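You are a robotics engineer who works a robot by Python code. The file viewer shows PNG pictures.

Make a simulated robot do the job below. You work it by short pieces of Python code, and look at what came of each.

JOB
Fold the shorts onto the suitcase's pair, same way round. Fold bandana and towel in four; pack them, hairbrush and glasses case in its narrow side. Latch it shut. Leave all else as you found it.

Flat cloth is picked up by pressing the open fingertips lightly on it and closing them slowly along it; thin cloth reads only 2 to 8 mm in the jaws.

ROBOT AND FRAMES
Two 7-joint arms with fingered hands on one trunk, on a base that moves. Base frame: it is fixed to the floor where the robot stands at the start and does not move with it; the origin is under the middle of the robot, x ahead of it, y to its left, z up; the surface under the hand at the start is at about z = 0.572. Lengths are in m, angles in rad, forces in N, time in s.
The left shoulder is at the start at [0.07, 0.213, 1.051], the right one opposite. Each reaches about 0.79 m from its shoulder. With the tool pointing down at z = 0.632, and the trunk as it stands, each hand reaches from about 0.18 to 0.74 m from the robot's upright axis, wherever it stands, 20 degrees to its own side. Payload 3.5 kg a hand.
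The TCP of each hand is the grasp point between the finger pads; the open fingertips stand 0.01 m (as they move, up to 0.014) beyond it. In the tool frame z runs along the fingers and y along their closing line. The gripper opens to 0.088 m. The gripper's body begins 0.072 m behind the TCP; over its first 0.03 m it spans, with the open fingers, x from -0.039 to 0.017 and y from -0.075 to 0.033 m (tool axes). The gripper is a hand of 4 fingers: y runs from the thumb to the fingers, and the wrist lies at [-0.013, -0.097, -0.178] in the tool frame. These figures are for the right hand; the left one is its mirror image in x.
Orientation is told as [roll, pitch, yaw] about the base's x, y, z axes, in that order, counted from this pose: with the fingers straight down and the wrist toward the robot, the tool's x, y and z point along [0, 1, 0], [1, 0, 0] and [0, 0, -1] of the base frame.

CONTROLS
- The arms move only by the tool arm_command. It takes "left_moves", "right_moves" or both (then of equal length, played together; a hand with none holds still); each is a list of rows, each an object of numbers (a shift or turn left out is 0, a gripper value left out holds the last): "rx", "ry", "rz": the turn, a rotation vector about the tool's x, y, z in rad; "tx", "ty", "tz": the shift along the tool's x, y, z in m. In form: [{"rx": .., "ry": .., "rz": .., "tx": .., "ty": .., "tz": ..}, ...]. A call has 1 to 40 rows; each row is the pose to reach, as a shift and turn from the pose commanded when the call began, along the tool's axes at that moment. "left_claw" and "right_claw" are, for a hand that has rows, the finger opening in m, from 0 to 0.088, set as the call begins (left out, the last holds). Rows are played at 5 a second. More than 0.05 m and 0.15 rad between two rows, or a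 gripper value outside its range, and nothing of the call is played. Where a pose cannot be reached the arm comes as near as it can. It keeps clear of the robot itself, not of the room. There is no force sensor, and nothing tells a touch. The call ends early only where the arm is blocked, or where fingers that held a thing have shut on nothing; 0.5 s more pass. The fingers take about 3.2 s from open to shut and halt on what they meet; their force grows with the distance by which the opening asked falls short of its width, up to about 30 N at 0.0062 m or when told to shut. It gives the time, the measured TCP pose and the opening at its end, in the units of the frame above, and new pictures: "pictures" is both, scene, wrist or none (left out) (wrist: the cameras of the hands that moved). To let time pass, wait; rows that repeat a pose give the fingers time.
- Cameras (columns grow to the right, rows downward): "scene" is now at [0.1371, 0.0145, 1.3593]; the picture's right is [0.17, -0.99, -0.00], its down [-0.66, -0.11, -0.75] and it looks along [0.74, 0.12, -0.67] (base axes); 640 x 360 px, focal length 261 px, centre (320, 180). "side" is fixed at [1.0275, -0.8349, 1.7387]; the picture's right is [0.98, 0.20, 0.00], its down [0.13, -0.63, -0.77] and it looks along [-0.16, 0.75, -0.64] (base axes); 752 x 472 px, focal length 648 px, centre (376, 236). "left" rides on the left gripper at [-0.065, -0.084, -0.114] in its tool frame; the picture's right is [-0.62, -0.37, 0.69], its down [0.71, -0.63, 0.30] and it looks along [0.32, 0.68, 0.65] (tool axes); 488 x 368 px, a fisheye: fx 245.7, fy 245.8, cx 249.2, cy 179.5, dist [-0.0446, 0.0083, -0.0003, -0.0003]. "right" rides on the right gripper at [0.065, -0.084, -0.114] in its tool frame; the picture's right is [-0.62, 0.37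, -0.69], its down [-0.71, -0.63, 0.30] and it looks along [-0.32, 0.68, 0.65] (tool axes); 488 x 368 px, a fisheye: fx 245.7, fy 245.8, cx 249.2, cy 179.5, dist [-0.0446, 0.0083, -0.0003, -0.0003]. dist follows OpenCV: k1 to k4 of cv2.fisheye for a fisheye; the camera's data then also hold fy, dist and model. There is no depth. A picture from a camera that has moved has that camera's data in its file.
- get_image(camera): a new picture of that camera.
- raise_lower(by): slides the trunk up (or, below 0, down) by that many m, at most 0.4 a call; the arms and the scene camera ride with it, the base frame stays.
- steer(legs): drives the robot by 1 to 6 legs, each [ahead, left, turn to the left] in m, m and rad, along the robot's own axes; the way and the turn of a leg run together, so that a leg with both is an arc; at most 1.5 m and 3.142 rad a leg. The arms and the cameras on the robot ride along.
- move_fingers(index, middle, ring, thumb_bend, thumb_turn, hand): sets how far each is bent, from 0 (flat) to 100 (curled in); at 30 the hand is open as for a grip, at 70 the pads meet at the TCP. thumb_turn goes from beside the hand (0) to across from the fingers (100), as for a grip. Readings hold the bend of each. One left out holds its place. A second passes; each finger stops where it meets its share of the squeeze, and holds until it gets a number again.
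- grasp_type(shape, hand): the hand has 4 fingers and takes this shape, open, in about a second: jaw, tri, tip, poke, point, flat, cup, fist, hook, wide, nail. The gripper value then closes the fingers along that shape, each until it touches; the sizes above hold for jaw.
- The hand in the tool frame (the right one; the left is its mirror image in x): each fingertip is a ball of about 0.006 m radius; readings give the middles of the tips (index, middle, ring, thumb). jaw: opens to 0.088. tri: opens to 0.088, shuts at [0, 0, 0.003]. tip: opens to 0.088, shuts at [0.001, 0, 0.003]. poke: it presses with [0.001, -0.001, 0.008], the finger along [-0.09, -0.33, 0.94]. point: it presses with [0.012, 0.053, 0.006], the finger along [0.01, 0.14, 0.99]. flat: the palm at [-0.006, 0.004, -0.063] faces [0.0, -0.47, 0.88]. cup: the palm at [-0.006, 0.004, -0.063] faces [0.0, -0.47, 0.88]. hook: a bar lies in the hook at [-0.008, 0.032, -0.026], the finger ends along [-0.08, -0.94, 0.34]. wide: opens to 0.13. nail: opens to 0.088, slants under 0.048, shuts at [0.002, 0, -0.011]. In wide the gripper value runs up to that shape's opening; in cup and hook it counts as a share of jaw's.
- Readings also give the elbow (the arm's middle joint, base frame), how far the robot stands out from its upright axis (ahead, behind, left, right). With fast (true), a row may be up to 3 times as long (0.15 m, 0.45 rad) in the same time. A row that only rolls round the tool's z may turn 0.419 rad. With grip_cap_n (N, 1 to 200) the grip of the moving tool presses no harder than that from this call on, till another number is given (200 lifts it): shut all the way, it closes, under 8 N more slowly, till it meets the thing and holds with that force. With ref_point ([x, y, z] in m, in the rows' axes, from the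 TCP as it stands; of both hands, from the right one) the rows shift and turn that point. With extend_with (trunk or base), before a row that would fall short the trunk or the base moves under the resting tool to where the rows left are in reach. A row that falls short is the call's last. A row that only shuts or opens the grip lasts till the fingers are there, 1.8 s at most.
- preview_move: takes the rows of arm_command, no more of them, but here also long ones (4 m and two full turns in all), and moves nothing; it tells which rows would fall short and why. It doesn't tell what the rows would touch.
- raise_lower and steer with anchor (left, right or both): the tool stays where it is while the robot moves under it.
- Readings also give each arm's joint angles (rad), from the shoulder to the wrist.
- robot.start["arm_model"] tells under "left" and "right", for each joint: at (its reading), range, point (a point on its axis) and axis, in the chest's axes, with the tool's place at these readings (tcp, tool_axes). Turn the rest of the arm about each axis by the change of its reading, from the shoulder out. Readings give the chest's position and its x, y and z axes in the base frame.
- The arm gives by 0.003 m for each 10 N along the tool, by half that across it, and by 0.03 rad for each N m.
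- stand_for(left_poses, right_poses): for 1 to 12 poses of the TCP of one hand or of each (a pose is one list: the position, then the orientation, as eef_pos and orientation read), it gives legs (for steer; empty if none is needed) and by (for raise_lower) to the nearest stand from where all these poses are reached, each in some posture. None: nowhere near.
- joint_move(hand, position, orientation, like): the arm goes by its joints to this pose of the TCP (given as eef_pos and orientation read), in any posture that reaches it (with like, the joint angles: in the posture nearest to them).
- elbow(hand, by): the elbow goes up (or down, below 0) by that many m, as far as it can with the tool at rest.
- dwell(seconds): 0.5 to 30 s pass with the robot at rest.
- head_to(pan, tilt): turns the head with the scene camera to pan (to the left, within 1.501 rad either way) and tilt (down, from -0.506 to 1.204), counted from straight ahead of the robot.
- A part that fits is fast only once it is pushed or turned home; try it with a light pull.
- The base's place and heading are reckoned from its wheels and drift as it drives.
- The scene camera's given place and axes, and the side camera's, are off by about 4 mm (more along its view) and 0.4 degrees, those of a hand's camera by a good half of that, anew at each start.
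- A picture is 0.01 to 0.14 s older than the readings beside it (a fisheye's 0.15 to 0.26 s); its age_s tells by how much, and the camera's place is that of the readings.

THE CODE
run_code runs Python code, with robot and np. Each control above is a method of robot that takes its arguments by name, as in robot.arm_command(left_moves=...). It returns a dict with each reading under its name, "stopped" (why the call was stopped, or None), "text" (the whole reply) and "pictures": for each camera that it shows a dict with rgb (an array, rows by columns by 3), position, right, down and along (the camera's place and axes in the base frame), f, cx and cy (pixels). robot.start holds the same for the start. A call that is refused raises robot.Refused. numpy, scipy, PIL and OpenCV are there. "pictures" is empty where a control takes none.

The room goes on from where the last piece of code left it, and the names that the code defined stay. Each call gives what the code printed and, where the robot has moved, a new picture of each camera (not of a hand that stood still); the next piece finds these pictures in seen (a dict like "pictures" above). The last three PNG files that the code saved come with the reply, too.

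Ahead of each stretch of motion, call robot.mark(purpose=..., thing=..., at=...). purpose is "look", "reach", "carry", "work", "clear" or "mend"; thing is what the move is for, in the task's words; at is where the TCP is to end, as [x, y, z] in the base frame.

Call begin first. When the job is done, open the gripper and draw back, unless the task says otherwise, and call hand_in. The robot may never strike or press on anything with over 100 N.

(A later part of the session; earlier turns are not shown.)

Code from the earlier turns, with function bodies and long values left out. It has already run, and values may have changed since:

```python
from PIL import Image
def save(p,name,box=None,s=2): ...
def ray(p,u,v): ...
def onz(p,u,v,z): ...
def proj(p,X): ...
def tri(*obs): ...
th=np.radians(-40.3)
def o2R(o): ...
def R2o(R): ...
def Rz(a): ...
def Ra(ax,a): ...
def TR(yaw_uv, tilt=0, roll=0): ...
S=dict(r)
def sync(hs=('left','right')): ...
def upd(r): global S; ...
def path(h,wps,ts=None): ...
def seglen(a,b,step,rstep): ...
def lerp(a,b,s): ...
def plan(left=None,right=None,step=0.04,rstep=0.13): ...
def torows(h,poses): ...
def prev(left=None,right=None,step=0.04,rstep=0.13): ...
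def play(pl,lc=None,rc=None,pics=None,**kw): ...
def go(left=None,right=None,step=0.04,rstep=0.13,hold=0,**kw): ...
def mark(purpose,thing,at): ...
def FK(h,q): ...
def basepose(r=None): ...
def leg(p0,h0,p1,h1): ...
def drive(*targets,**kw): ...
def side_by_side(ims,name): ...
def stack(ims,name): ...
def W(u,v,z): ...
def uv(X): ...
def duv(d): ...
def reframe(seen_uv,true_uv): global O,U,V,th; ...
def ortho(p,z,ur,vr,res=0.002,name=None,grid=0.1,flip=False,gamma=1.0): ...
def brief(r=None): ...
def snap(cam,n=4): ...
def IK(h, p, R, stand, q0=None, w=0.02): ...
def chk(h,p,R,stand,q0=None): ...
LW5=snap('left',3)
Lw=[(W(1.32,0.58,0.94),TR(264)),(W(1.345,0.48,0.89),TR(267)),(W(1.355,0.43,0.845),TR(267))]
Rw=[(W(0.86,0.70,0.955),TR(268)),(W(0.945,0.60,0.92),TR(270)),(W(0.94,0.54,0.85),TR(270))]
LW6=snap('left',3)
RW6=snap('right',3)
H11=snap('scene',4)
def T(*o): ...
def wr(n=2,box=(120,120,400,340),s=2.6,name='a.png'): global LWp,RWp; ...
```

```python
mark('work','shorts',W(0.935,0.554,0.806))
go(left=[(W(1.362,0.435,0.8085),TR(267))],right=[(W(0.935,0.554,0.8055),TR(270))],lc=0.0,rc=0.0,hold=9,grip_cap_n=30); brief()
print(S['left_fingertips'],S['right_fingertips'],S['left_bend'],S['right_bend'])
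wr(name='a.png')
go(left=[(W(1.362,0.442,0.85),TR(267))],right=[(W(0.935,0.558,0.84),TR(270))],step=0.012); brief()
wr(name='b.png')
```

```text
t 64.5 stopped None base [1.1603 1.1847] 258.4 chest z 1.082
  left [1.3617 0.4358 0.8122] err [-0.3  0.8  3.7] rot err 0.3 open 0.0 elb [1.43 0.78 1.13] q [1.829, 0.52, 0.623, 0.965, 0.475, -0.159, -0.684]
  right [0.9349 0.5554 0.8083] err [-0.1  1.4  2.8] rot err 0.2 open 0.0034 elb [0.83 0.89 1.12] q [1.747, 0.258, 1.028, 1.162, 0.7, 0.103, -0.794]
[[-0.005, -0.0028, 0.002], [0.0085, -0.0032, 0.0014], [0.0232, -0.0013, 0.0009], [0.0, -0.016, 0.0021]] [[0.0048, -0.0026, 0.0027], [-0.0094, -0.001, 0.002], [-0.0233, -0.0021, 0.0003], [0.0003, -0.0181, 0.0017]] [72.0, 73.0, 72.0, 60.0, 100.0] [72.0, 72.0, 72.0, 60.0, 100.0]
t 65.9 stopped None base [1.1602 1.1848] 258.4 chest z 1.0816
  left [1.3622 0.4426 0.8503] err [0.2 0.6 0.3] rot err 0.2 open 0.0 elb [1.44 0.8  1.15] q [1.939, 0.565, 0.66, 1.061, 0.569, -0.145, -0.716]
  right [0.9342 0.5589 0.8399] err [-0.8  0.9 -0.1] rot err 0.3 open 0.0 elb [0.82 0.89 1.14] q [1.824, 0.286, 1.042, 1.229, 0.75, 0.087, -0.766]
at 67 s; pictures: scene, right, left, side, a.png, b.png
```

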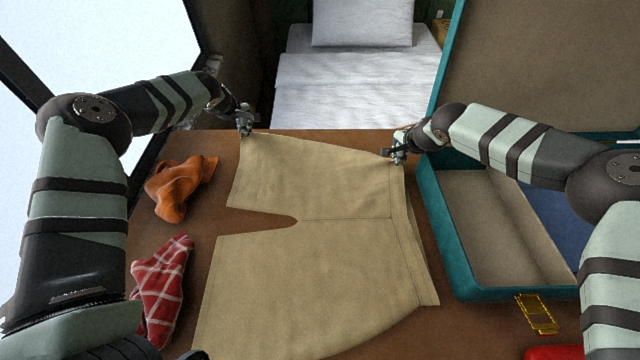

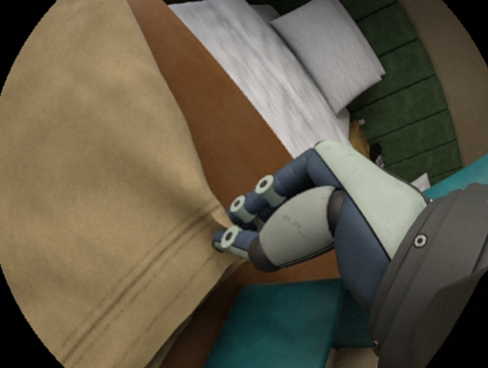

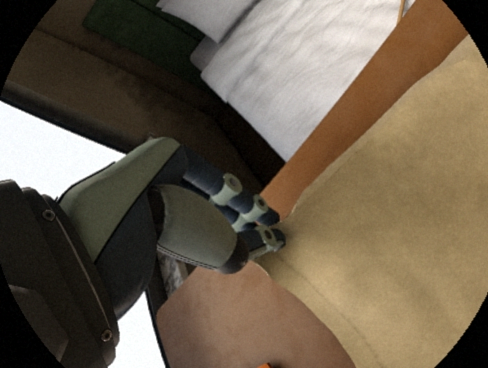

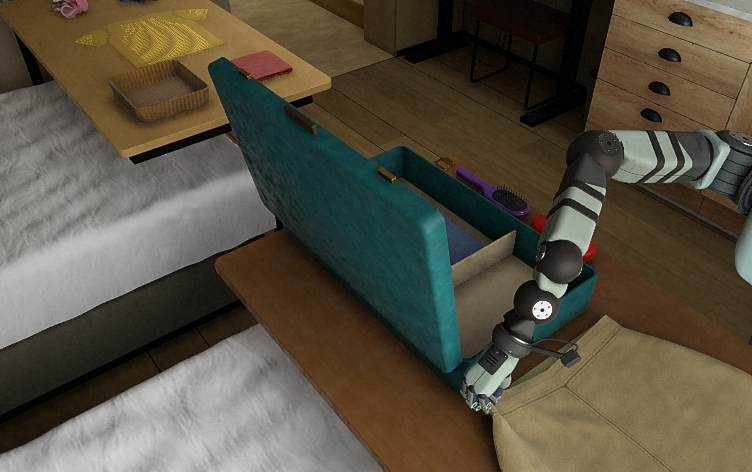

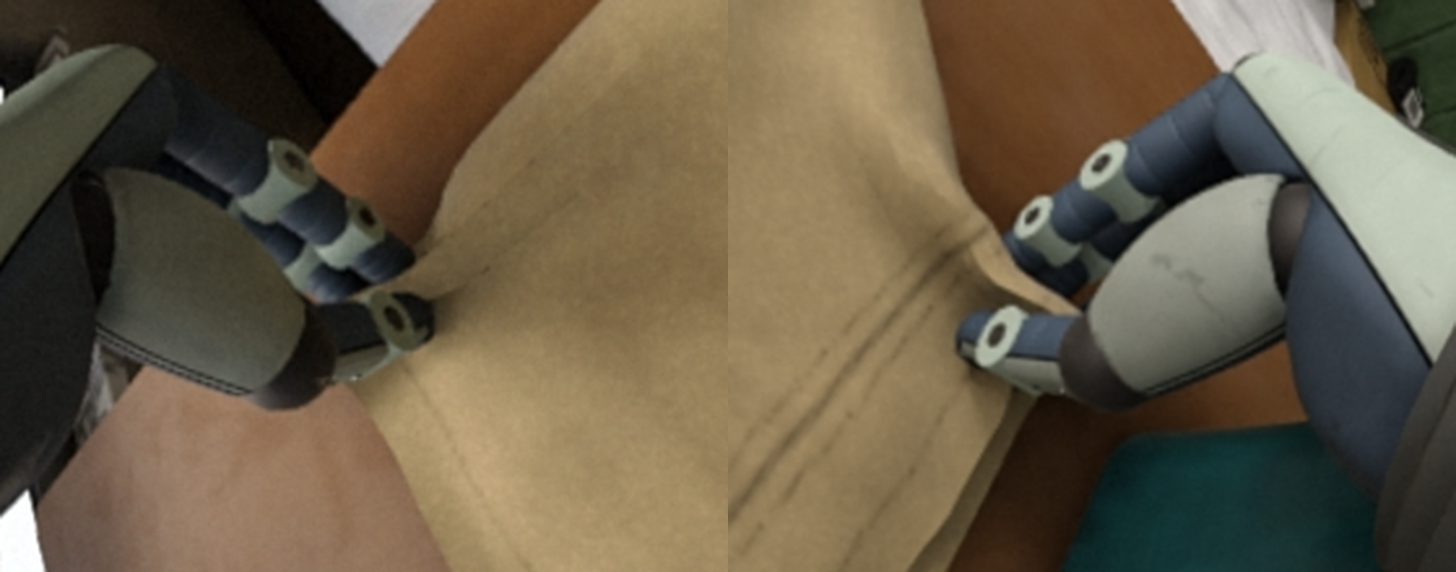

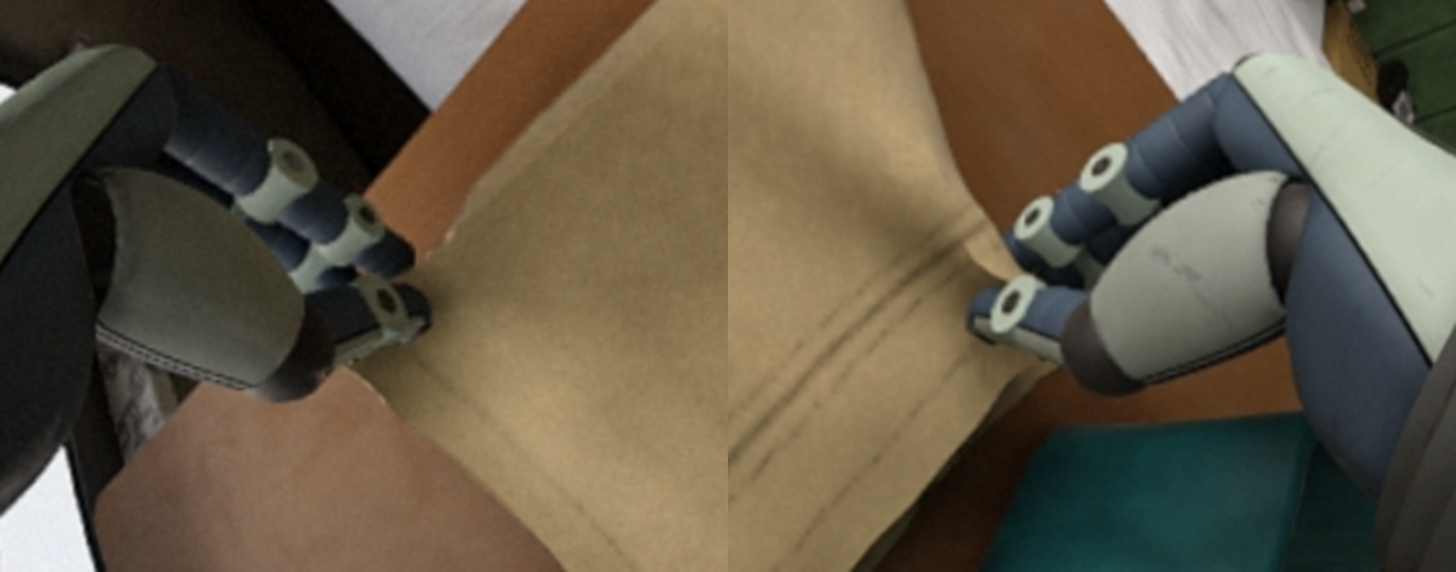

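```python
H12=snap('scene',4); ortho(H12,0.803,(0.8,1.6),(0.35,1.1),0.0008,'a.png',grid=0.05)
print(S['left_fingertips'],S['right_fingertips'])
st=(1.15,1.42,262,1.08)
for tl in (0,20,35,45):
    chk('left',W(1.362,1.03,0.83),TR(270,tl),st); chk('right',W(0.935,0.91,0.835),TR(270,tl),st)
st=(1.16,1.185,258,1.08)
chk('left',W(1.362,0.60,1.03),TR(268,20),st); chk('right',W(0.935,0.63,0.93),TR(270,20),st)
```

```text
[[-0.0055, -0.0021, 0.0028], [0.0094, -0.0023, 0.0024], [0.0232, -0.0013, 0.0009], [-0.0007, -0.0132, 0.0024]] [[0.0047, -0.0006, 0.002], [-0.0089, -0.002, 0.0034], [-0.0233, -0.0021, 0.0003], [-0.0008, -0.0157, 0.0016]]
left [1.362 1.03  0.83 ] err 0.023 0.09 q [ 1.5   1.26  1.65  2.49  1.45  0.54 -0.25] elb [1.6  1.16 1.08]
right [0.935 0.91  0.835] err 0.000 0.00 q [ 2.16  0.45  0.67  1.94  0.61  0.31 -0.35] elb [0.79 1.15 1.22]
left [1.362 1.03  0.83 ] err 0.055 0.11 q [ 1.68  1.56  0.54  2.49 -0.56  0.86 -1.91] elb [1.64 1.25 1.06]
right [0.935 0.91  0.835] err 0.000 0.00 q [ 2.1   0.53  0.6   2.13  0.37  0.87 -0.49] elb [0.76 1.16 1.19]
left [1.362 1.03  0.83 ] err 0.044 0.05 q [1.37 1.04 0.95 2.49 1.45 1.99 0.29] elb [1.57 1.12 1.03]
right [0.935 0.91  0.835] err 0.000 0.00 q [ 2.16 -0.15  0.02  2.18 -0.08  1.28 -0.02] elb [0.94 1.11 1.22]
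left [1.362 1.03  0.83 ] err 0.045 0.09 q [ 1.86  0.23 -0.06  2.49  0.23  1.99  0.18] elb [1.38 1.03 1.13]
right [0.935 0.91  0.835] err 0.000 0.00 q [ 2.01 -0.03  0.22  2.14  0.53  1.55  0.34] elb [0.9  1.1  1.18]
left [1.362 0.6   1.03 ] err 0.000 0.00 q [ 2.81  0.95  0.54  2.13  0.9   0.34 -0.45] elb [1.56 0.94 1.25]
right [0.935 0.63  0.93 ] err 0.000 0.00 q [ 2.27  0.45  0.73  1.95  0.5   0.51 -0.43] elb [0.78 0.96 1.24]
at 67 s; pictures: a.png
```

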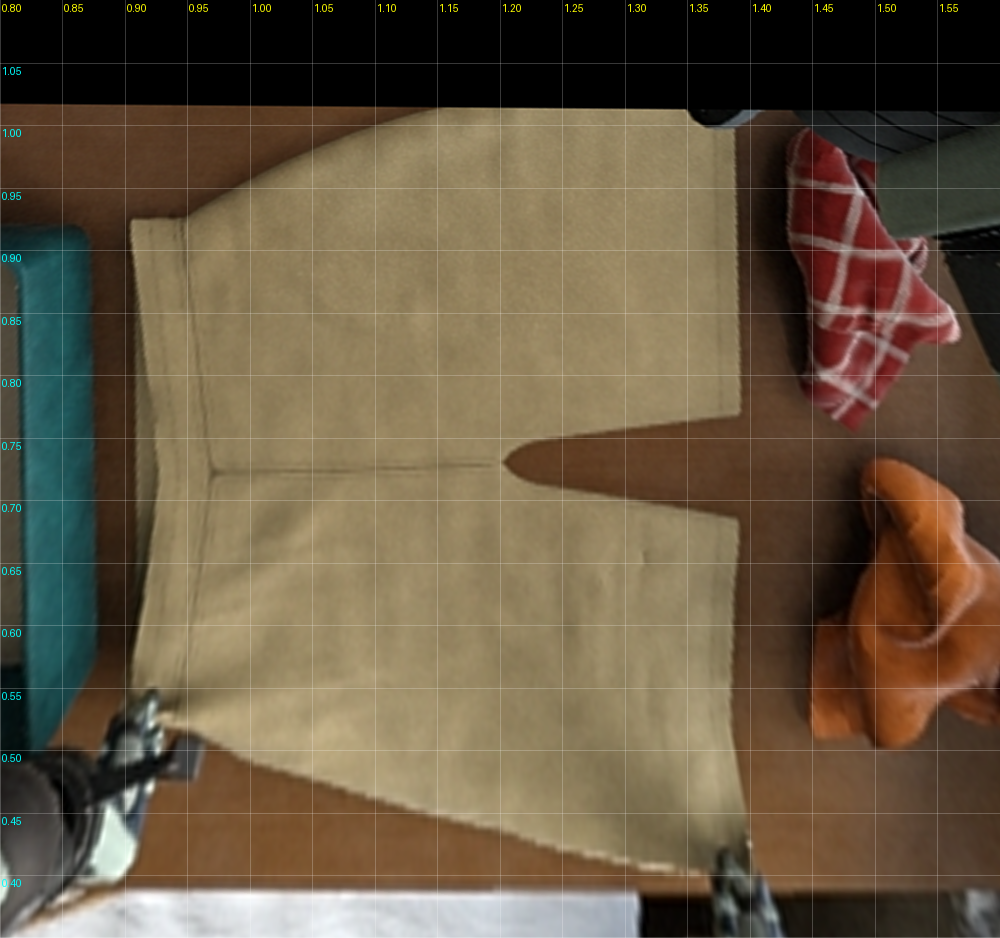

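```python
def stand():
    p,h=basepose(); a=uv(np.r_[p,0]); return (a[0],a[1],np.degrees(h-th)%360,S['chest position'][2])
def ride(A,B):
    # rigid move that takes points A to B (uv); returns the new stand
    A=np.array(A,float);B=np.array(B,float);a=A-A.mean(0);b=B-B.mean(0);t=np.arctan2((a[:,0]*b[:,1]-a[:,1]*b[:,0]).sum(),(a*b).sum())
    s=stand();p=Rz(t)[:2,:2]@(np.array(s[:2])-A.mean(0))+B.mean(0); return (p[0],p[1],s[2]+np.degrees(t),s[3])
def seq(h,poses,st,q=None):
    q=q if q is not None else S[h+'_joint angles']
    for p,R in poses: q=chk(h,p,R,st,q)
    return q
st2=ride([(1.362,0.57),(0.935,0.62)],[(1.362,0.89),(0.935,0.82)]); print(st2)
qL=seq('left',[(W(1.362,0.49,0.96),TR(266,5)),(W(1.362,0.57,1.05),TR(262,12))],stand())
qR=seq('right',[(W(0.935,0.58,0.90),TR(266,5)),(W(0.935,0.62,0.945),TR(262,12))],stand())
for cz in (1.08,1.18):
  s=st2[:3]+(cz,)
  for tl in (15,30):
    seq('left',[(W(1.362,0.97,0.96),TR(278,tl)),(W(1.362,1.03,0.83),TR(275,tl))],s,qL); seq('right',[(W(0.935,0.91,0.835),TR(272,tl))],s,qR)
```

```text
(np.float64(0.9973025977714787), np.float64(1.4252156504305244), np.float64(274.39180581841555), 1.0816)
left [1.362 0.49  0.96 ] err 0.000 0.00 q [ 2.29  0.7   0.67  1.43  0.73 -0.04 -0.7 ] elb [1.49 0.84 1.22]
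left [1.362 0.57  1.05 ] err 0.000 0.00 q [ 2.67  0.91  0.69  1.83  0.91  0.05 -0.68] elb [1.55 0.92 1.25]
right [0.935 0.58  0.9  ] err 0.000 0.00 q [ 1.96  0.38  1.09  1.46  0.85  0.21 -0.61] elb [0.8  0.91 1.18]
right [0.935 0.62  0.945] err 0.000 0.00 q [ 2.09  0.48  1.12  1.77  0.98  0.39 -0.39] elb [0.78 0.94 1.21]
left [1.362 0.97  0.96 ] err 0.000 0.00 q [ 2.76  1.3   0.59  2.27  0.99  0.4  -0.7 ] elb [1.5  1.33 1.16]
left [1.362 1.03  0.83 ] err 0.000 0.00 q [ 2.51  1.88  0.53  2.39  0.76  0.69 -1.34] elb [1.5  1.41 1.01]
right [0.935 0.91  0.835] err 0.000 0.00 q [1.92 0.34 1.   2.11 1.21 0.82 0.24] elb [0.74 1.06 1.17]
left [1.362 0.97  0.96 ] err 0.000 0.00 q [ 2.63  1.62  0.69  2.41  0.82  0.72 -1.02] elb [1.51 1.37 1.07]
left [1.362 1.03  0.83 ] err 0.000 0.00 q [ 2.44  2.31  0.46  2.42  0.29  0.63 -2.07] elb [1.43 1.49 0.92]
right [0.935 0.91  0.835] err 0.000 0.00 q [ 1.99 -0.11  0.64  2.15  1.45  1.01  1.02] elb [0.86 1.06 1.18]
left [1.362 0.97  0.96 ] err 0.000 0.00 q [ 2.47  1.36  0.46  2.26  0.6   0.65 -0.96] elb [1.51 1.32 1.22]
left [1.362 1.03  0.83 ] err 0.000 0.00 q [ 1.94  1.41  0.27  2.19 -0.34  0.69 -1.62] elb [1.51 1.33 1.17]
right [0.935 0.91  0.835] err 0.000 0.00 q [ 1.62  0.37  0.96  1.93  0.96  1.06 -0.05] elb [0.73 1.04 1.18]
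left [1.362 0.97  0.96 ] err 0.000 0.00 q [ 2.34  1.61  0.34  2.33 -0.09  0.8  -1.64] elb [1.51 1.37 1.16]
left [1.362 1.03  0.83 ] err 0.000 0.00 q [ 2.5   2.11 -0.13  2.16 -0.38  0.44 -2.3 ] elb [1.46 1.46 1.04]
right [0.935 0.91  0.835] err 0.000 0.00 q [ 1.51  0.36  0.89  1.95  0.78  1.46 -0.15] elb [0.73 1.05 1.15]
at 67 s; pictures: none, as the robot has not moved
```

```python
mark('work','shorts',W(0.935,0.82,0.945))
Lw=[(W(1.362,0.46,0.90),TR(267,2)),(W(1.362,0.50,0.98),TR(266,6)),(W(1.362,0.575,1.05),TR(262,12))]
Rw=[(W(0.935,0.568,0.87),TR(269,2)),(W(0.935,0.59,0.91),TR(266,6)),(W(0.935,0.625,0.945),TR(262,12))]
go(left=Lw,right=Rw,step=0.03); brief()
A1=snap('scene',1); save(A1,'a.png',s=2)
st2=ride([(1.362,0.575),(0.935,0.625)],[(1.362,0.885),(0.935,0.815)])
r=drive(st2[:3])
H13=snap('scene',3); save(H13,'b.png',s=2.4)
```

```text
t 69.5 stopped None base [1.1602 1.1848] 258.4 chest z 1.0815
  left [1.3619 0.5776 1.0519] err [-0.1  2.6  1.9] rot err 0.3 open 0.0 elb [1.55 0.93 1.25] q [2.728, 0.927, 0.67, 1.88, 0.934, 0.047, -0.663]
  right [0.9351 0.627  0.9451] err [0.1 2.  0.1] rot err 0.1 open 0.0 elb [0.77 0.94 1.21] q [2.093, 0.49, 1.141, 1.805, 0.998, 0.4, -0.37]
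[[-0.221 -0.176  0.279]]
t 72.6 stopped None base [1.0039 1.4084] 273.5 chest z 1.0816
  left [1.361  0.8819 1.0514] err [0. 0. 0.] rot err 0.0 open 0.0 elb [1.45 1.27 1.25] q [2.726, 0.927, 0.668, 1.878, 0.932, 0.047, -0.667]
  right [0.9358 0.8157 0.945 ] err [0. 0. 0.] rot err 0.0 open 0.0 elb [0.69 1.08 1.21] q [2.093, 0.49, 1.141, 1.805, 0.998, 0.4, -0.37]
at 73 s; pictures: scene, right, left, side, a.png, b.png
```

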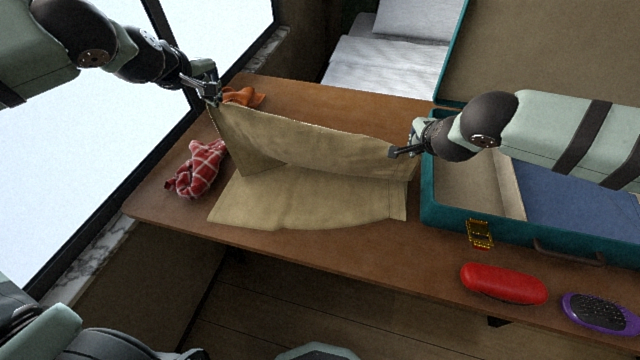

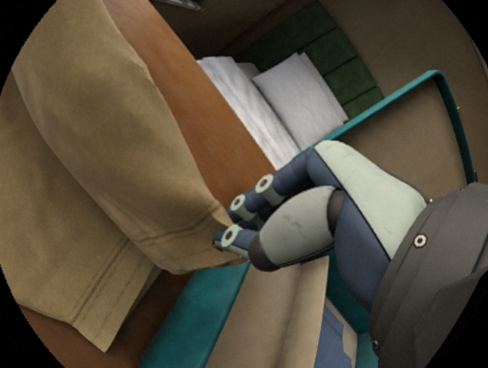

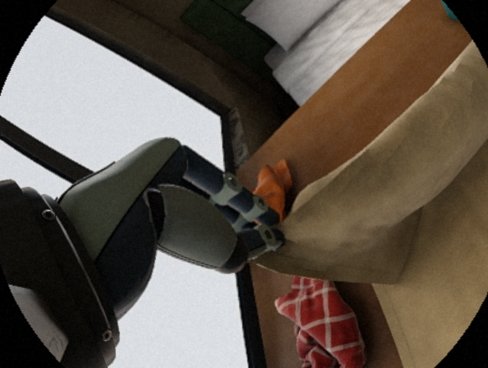

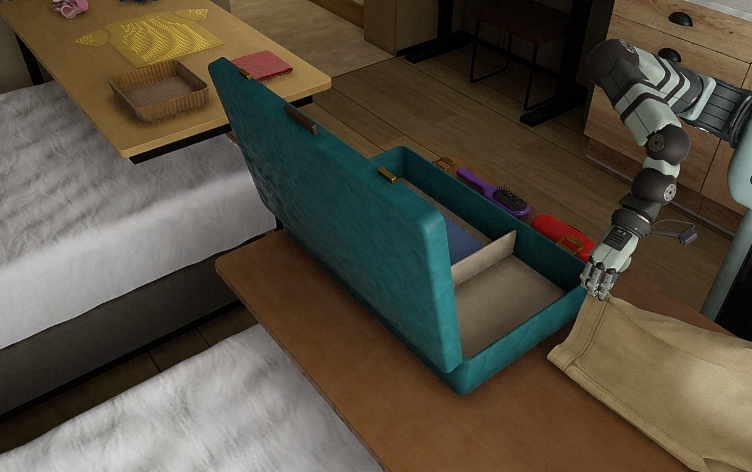

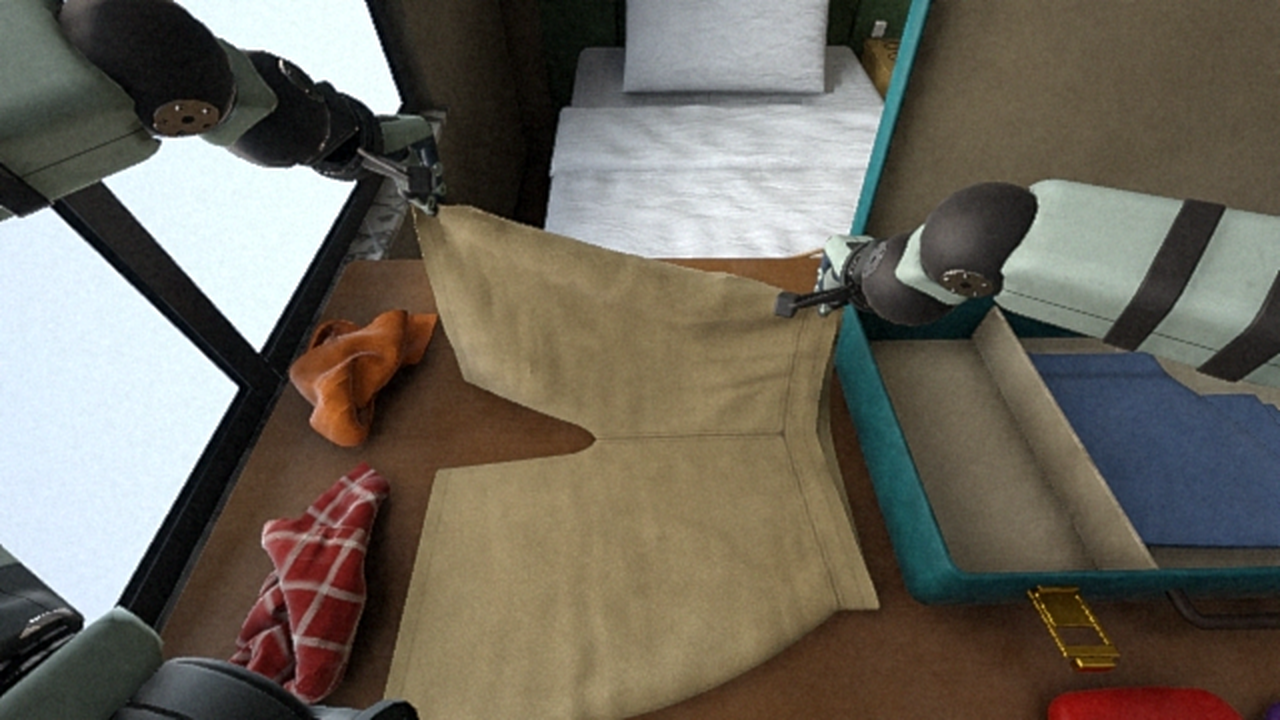

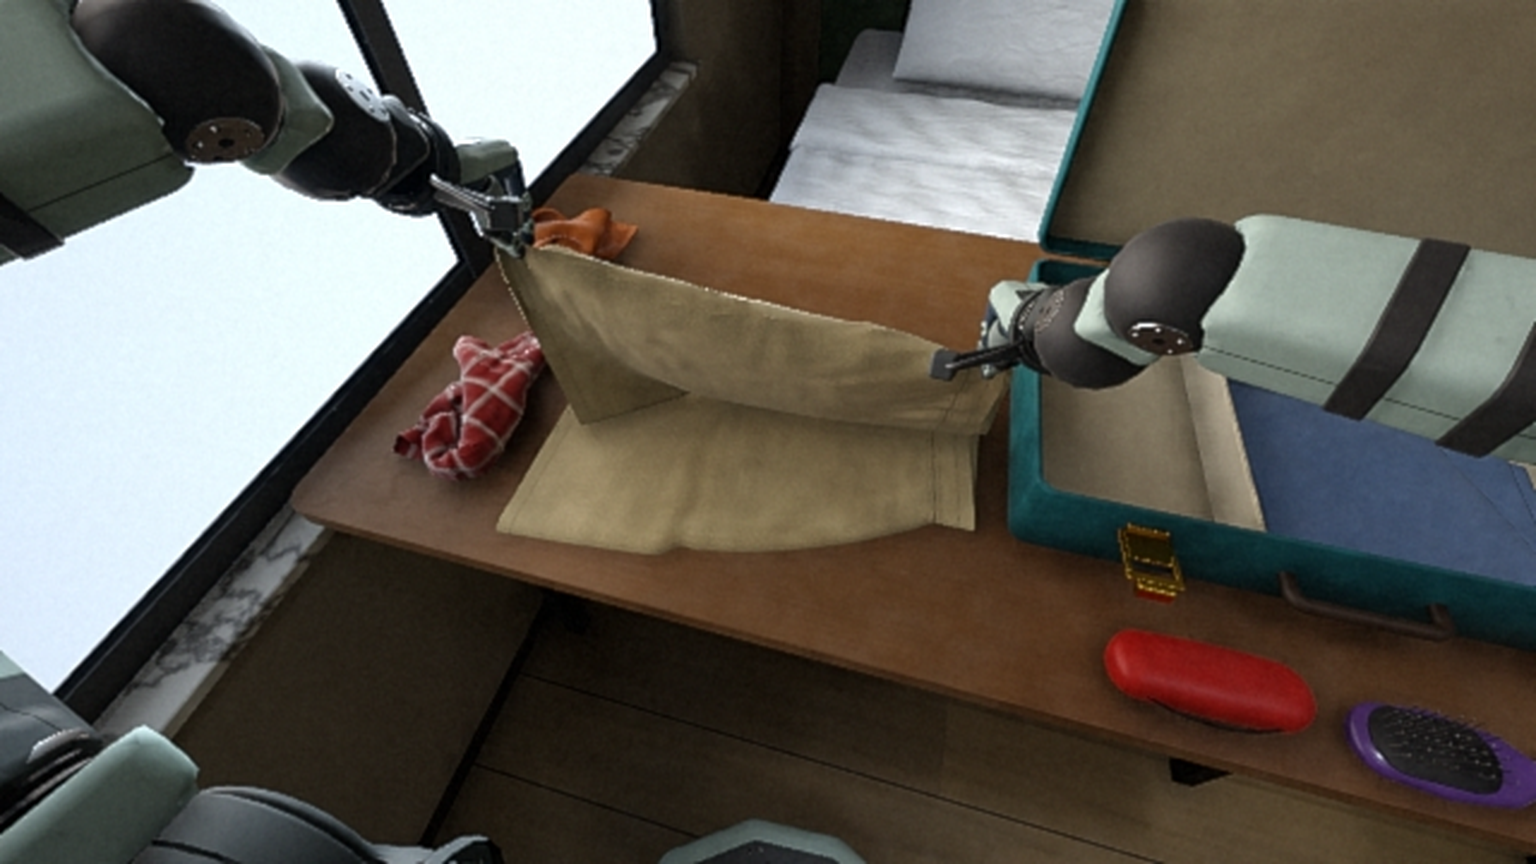

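```python
LW7=snap('left',3); RW7=snap('right',3)
print('inner corner',T((H13,583/2.4,423/2.4),(LW7,399,283)))
print('crotch',T((H13,688/2.4,394/2.4),(LW7,423,210)))
print('near waist corner',T((H13,974/2.4,529/2.4),(RW7,106,351)))
ortho(H13,0.803,(0.8,1.7),(0.35,1.12),0.0008,'a.png',grid=0.05); save(LW7,'b.png',s=2.5)
save(snap('side',3),'c.png',box=(500,230,752,472),s=4)
```

```text
inner corner (array([1.3508, 0.9021, 0.8169]), array([0.001, 0.001]))
crotch (array([1.2649, 0.816 , 0.7893]), array([0.0106, 0.0106]))
near waist corner (array([0.9063, 0.9147, 0.7994]), array([0.0017, 0.0017]))
at 73 s; pictures: a.png, b.png, c.png
```

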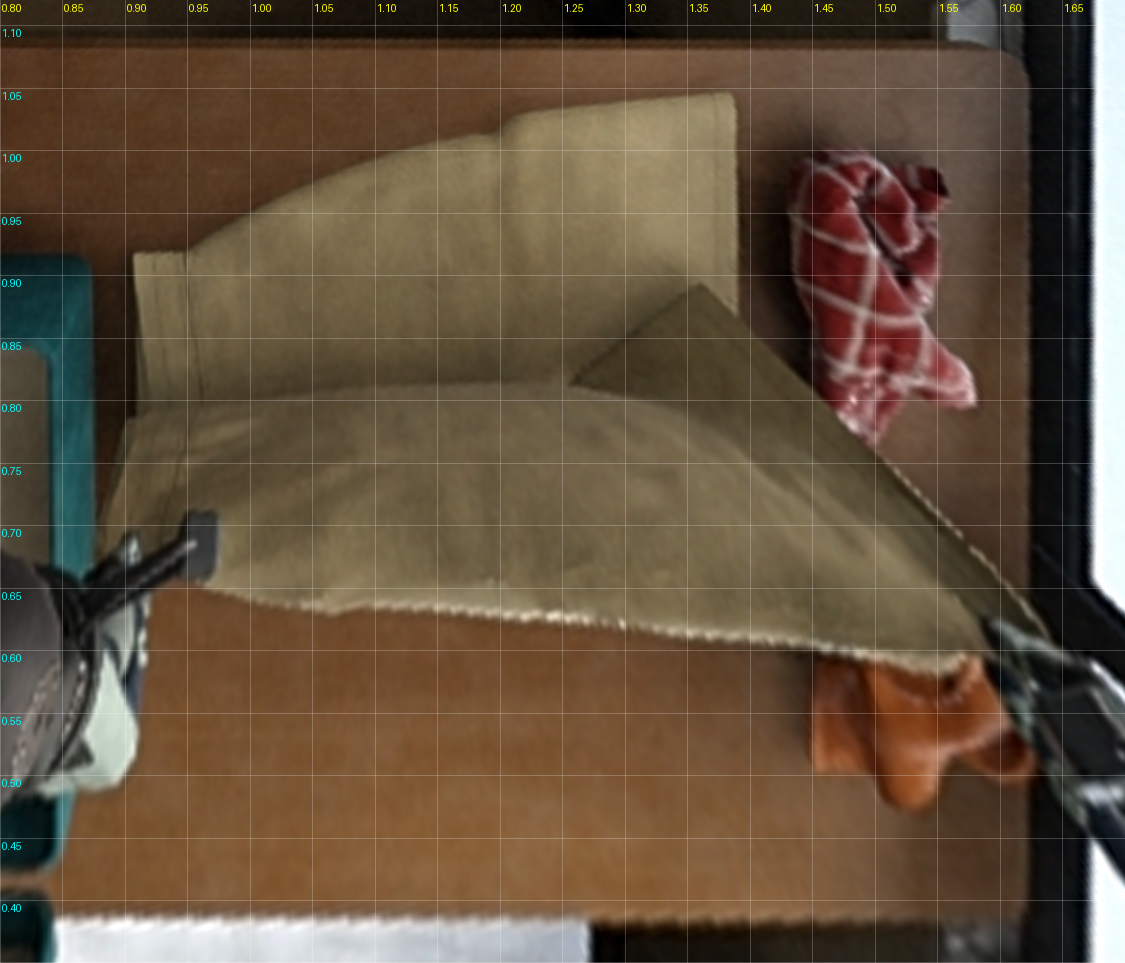

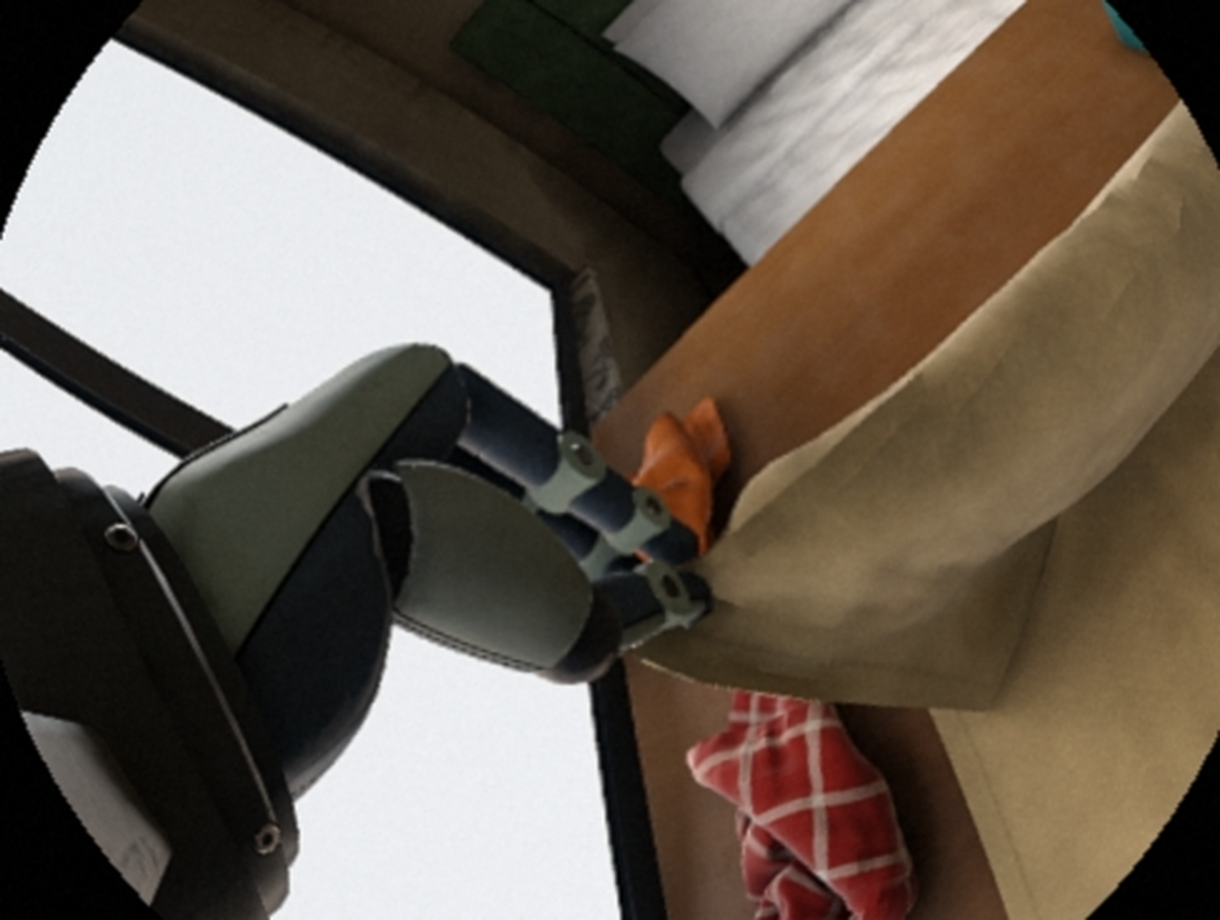

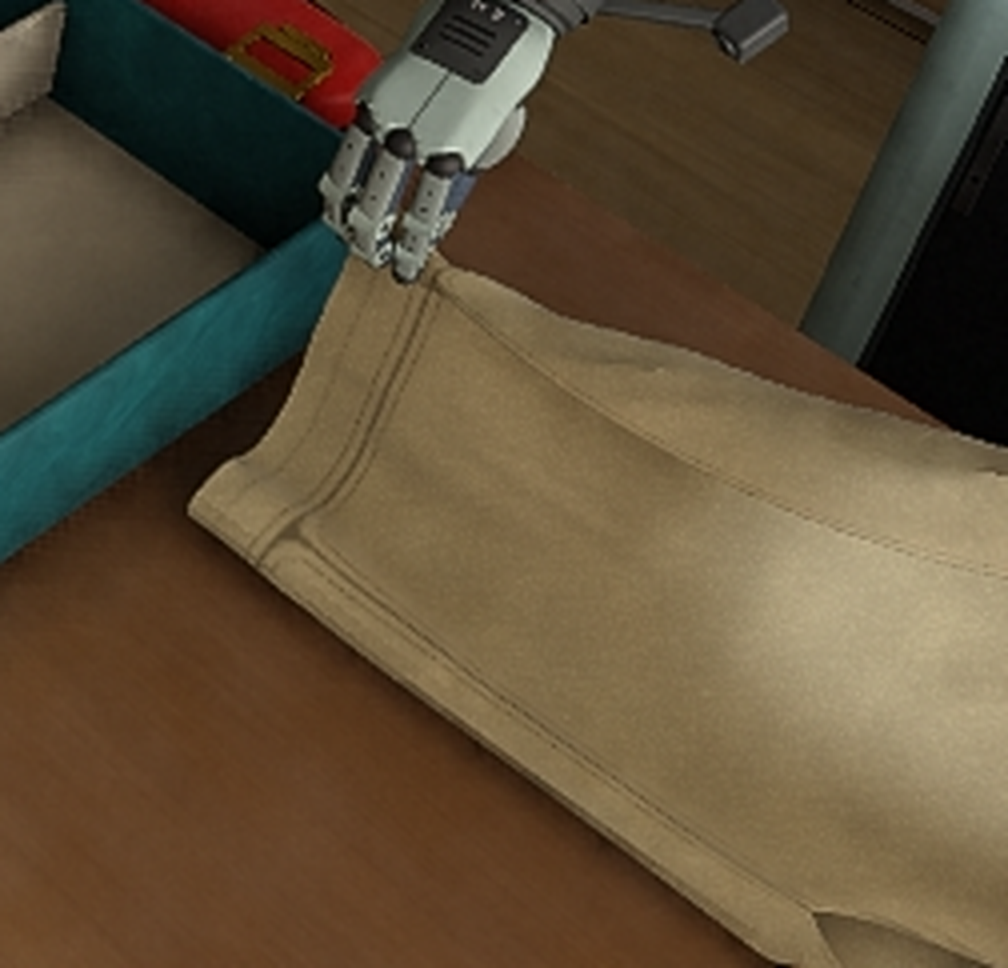

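```python
mark('mend','shorts',W(1.362,0.71,1.09))
Lw=[(W(1.362,0.81,1.09),TR(276,18)),(W(1.365,0.71,1.095),TR(274,22))]
Rw=[(W(0.935,0.79,0.96),TR(275,14)),(W(0.935,0.76,0.97),TR(273,16))]
prev(left=Lw,right=Rw)
go(left=Lw,right=Rw,step=0.03); brief()
H14=snap('scene',3); LW8=snap('left',3); save(H14,'a.png',box=(140,40,460,250),s=4); save(LW8,'b.png',s=2.5)
```

```text
every row is in reach
left fingertips at the last pose, as now bent (base frame): [[1.419, -0.392, 1.092], [1.431, -0.399, 1.09], [1.441, -0.409, 1.093], [1.429, -0.386, 1.087]]
right fingertips at the last pose, as now bent (base frame): [[1.15, -0.065, 0.967], [1.141, -0.055, 0.967], [1.131, -0.045, 0.97], [1.157, -0.051, 0.964]]
t 74.8 stopped None base [1.0039 1.4084] 273.5 chest z 1.0816
  left [1.3645 0.7096 1.0947] err [-0.5 -0.4 -0.3] rot err 0.2 open 0.0 elb [1.37 1.16 1.24] q [2.323, 0.564, 0.712, 1.11, 0.555, -0.152, -0.826]
  right [0.9353 0.7601 0.9698] err [ 0.3  0.1 -0.2] rot err 0.2 open 0.0 elb [0.72 1.07 1.21] q [2.086, 0.405, 1.121, 1.581, 0.956, 0.389, -0.419]
at 76 s; pictures: scene, right, left, side, a.png, b.png
```

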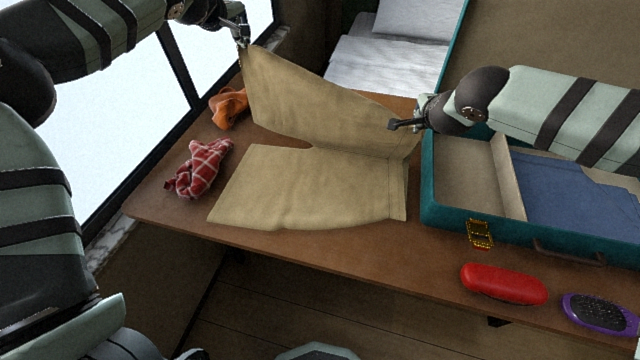

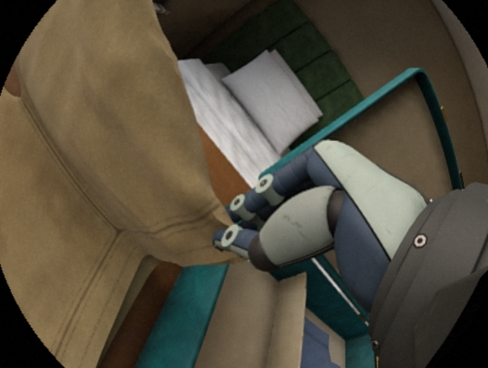

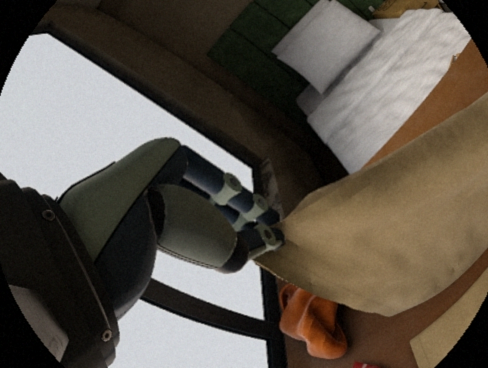

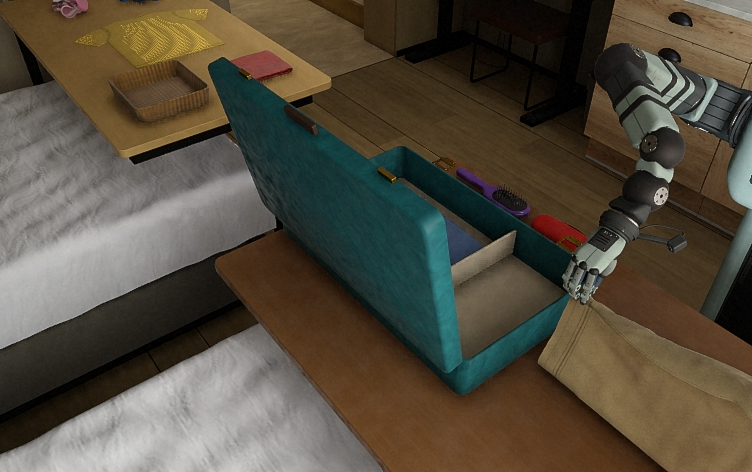

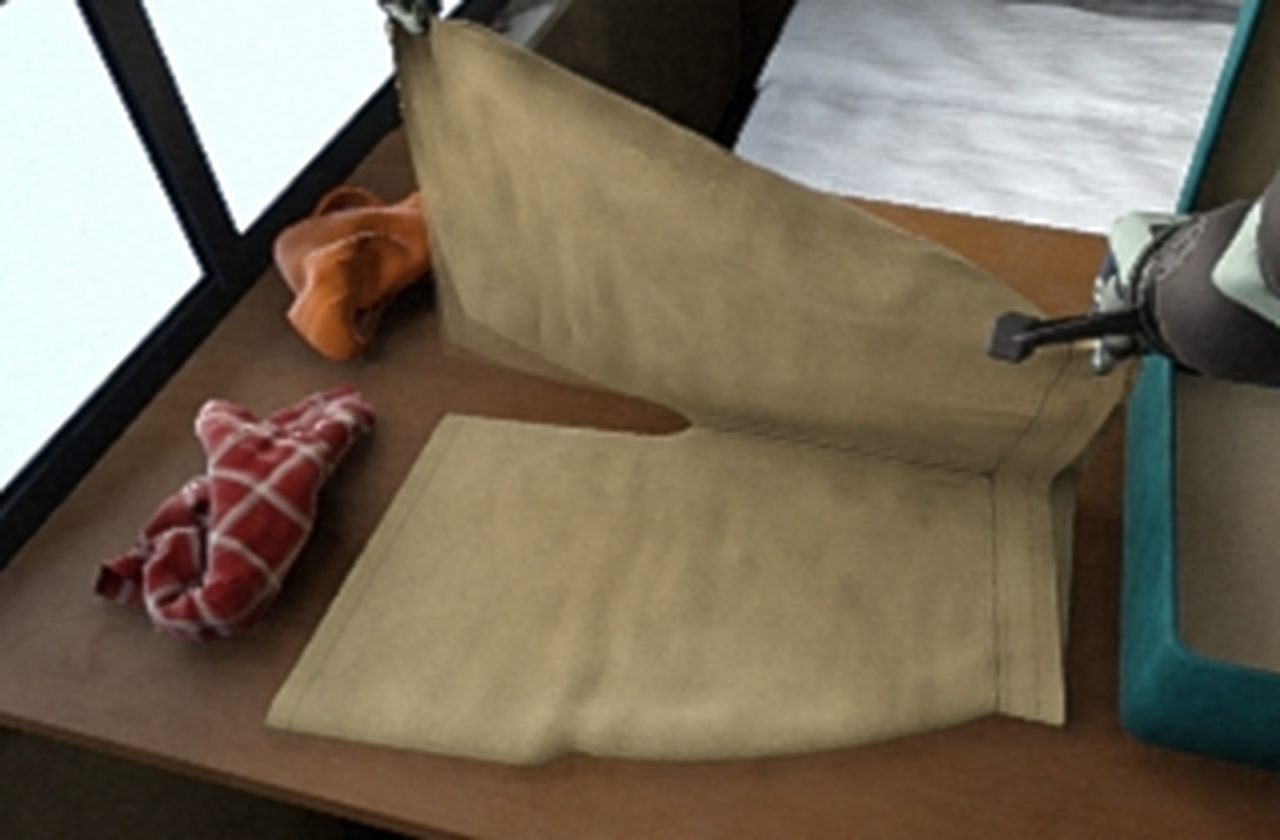

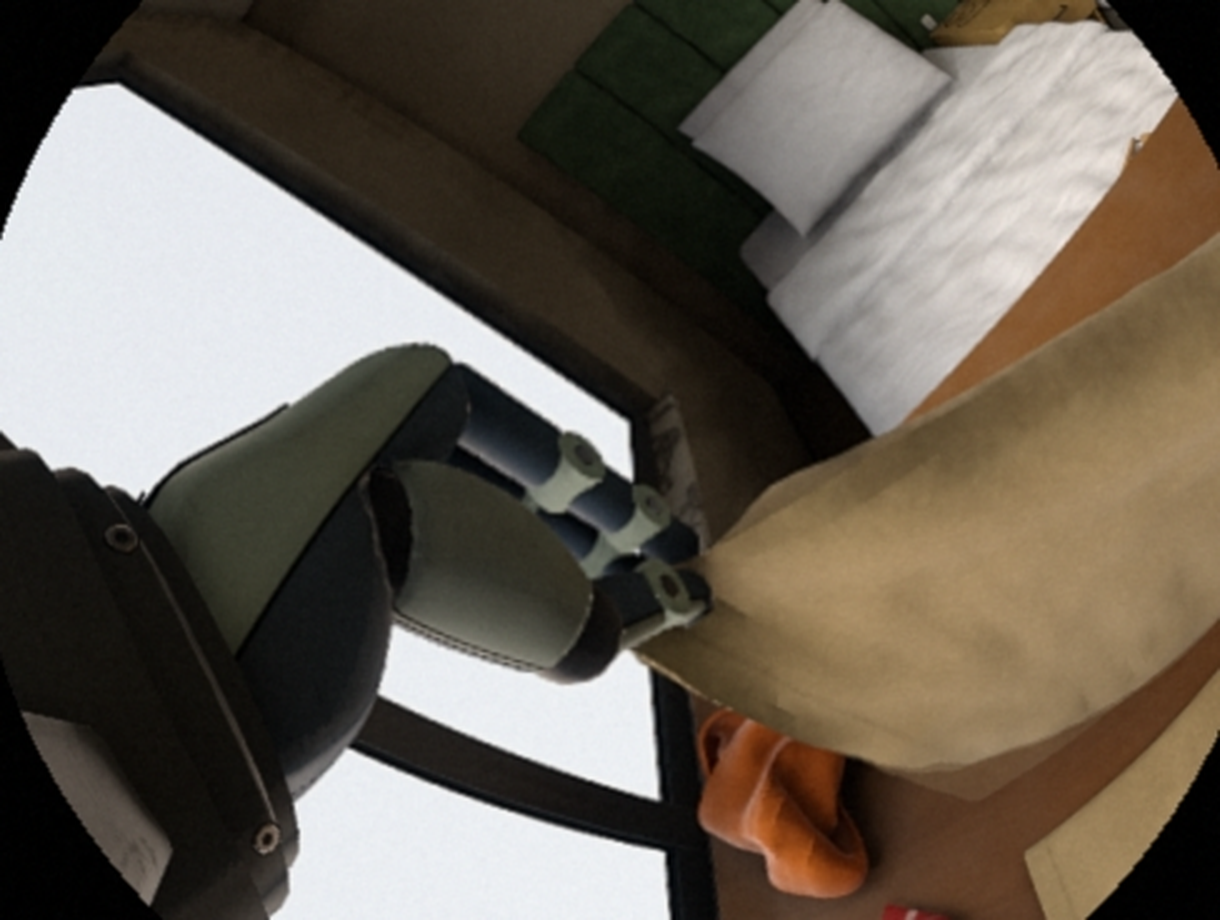

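```python
for i in range(3): snap('scene',2)
H14=snap('scene',2); LW8=snap('left',2); save(H14,'a.png',box=(140,40,460,250),s=4); save(LW8,'b.png',s=2.5)
```

```text
at 78 s; pictures: a.png, b.png
```

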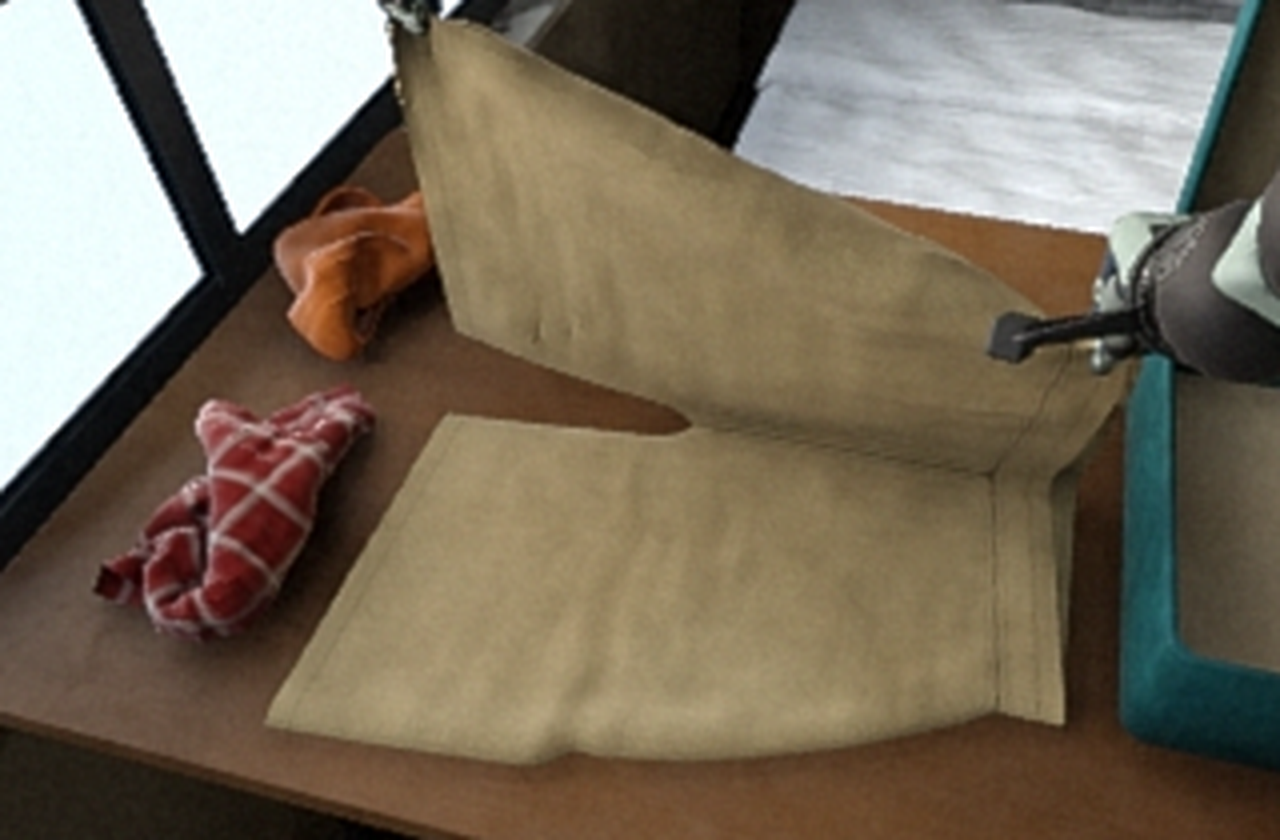

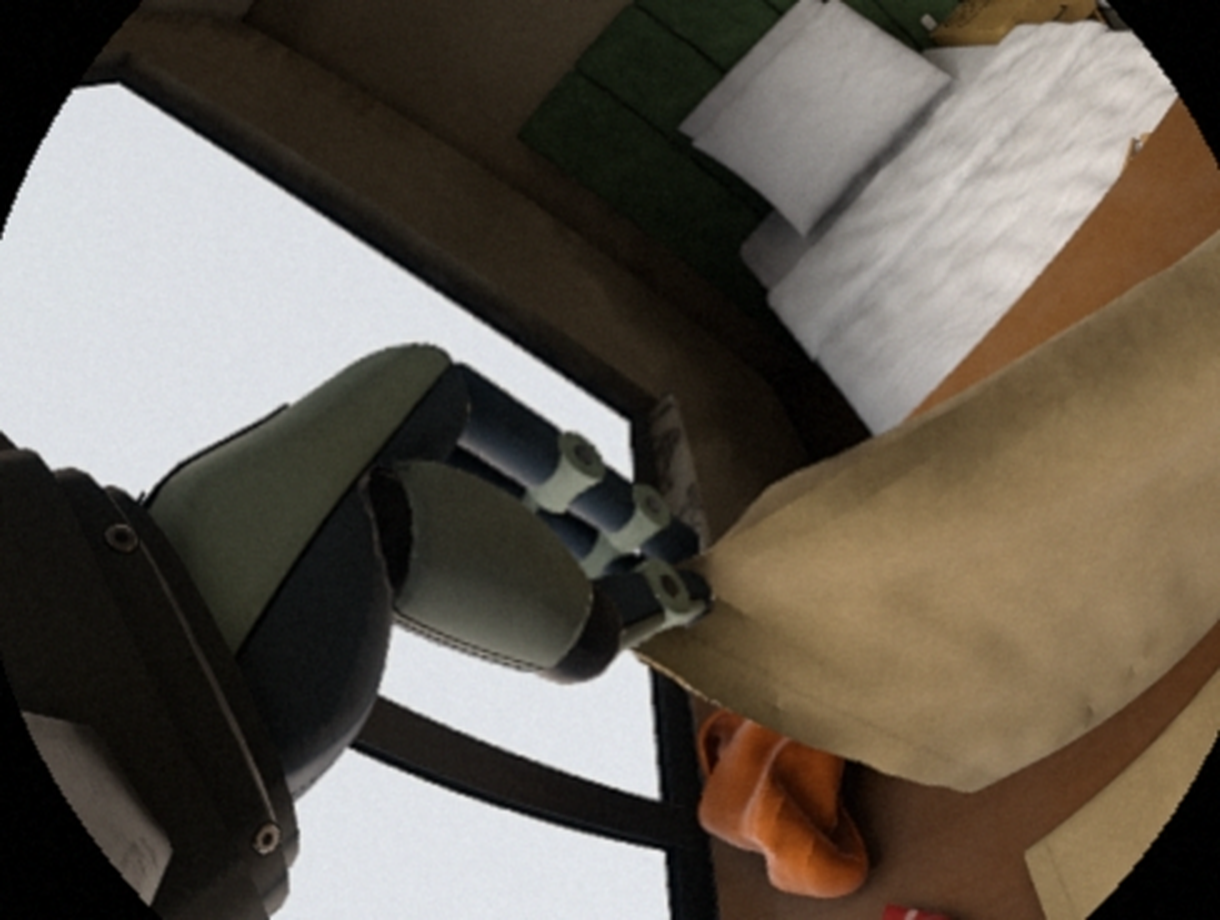

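```python
c,e=T((H14,140+457/4,40+330/4),(LW8,972/2.5,792/2.5)); print(c,e,np.linalg.norm(c-uv(S['left_eef_pos'])))
print('lower inner corner',uv(onz(H14,140+447/4,40+415/4,0.803)),uv(onz(LW8,1025/2.5,850/2.5,0.803)))
```

```text
[1.3907 0.7209 0.8517] [0.002 0.002] 0.2446604843691879
lower inner corner [1.388  0.7646 0.803 ] [1.3902 0.7603 0.803 ]
at 78 s; pictures: none, as the robot has not moved
```

```python
mark('work','shorts',W(1.362,0.89,0.995))
Lw=[(W(1.364,0.69,1.055),TR(274,22)),(W(1.363,0.72,1.04),TR(274,22)),(W(1.362,0.79,1.03),TR(275,22)),(W(1.36,0.89,0.995),TR(277,20))]
Rw=[(W(0.935,0.765,0.965),TR(273,16)),(W(0.935,0.78,0.96),TR(273,16)),(W(0.935,0.81,0.95),TR(273,18)),(W(0.935,0.85,0.925),TR(273,20))]
go(left=Lw,right=Rw,step=0.025); brief()
H15=snap('scene',2); LW9=snap('left',2); save(H15,'a.png',box=(140,60,460,270),s=4); save(LW9,'b.png',s=2.5)
```

```text
t 81.8 stopped None base [1.0038 1.4085] 273.5 chest z 1.0814
  left [1.3606 0.8902 0.9938] err [ 0.6  0.2 -1.2] rot err 0.2 open 0.0 elb [1.48 1.28 1.2 ] q [2.684, 1.101, 0.581, 2.091, 0.778, 0.379, -0.717]
  right [0.9351 0.8503 0.9256] err [0.1 0.3 0.6] rot err 0.2 open 0.0 elb [0.71 1.07 1.21] q [2.084, 0.45, 1.098, 2.039, 1.133, 0.689, -0.024]
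at 82 s; pictures: scene, right, left, side, a.png, b.png
```

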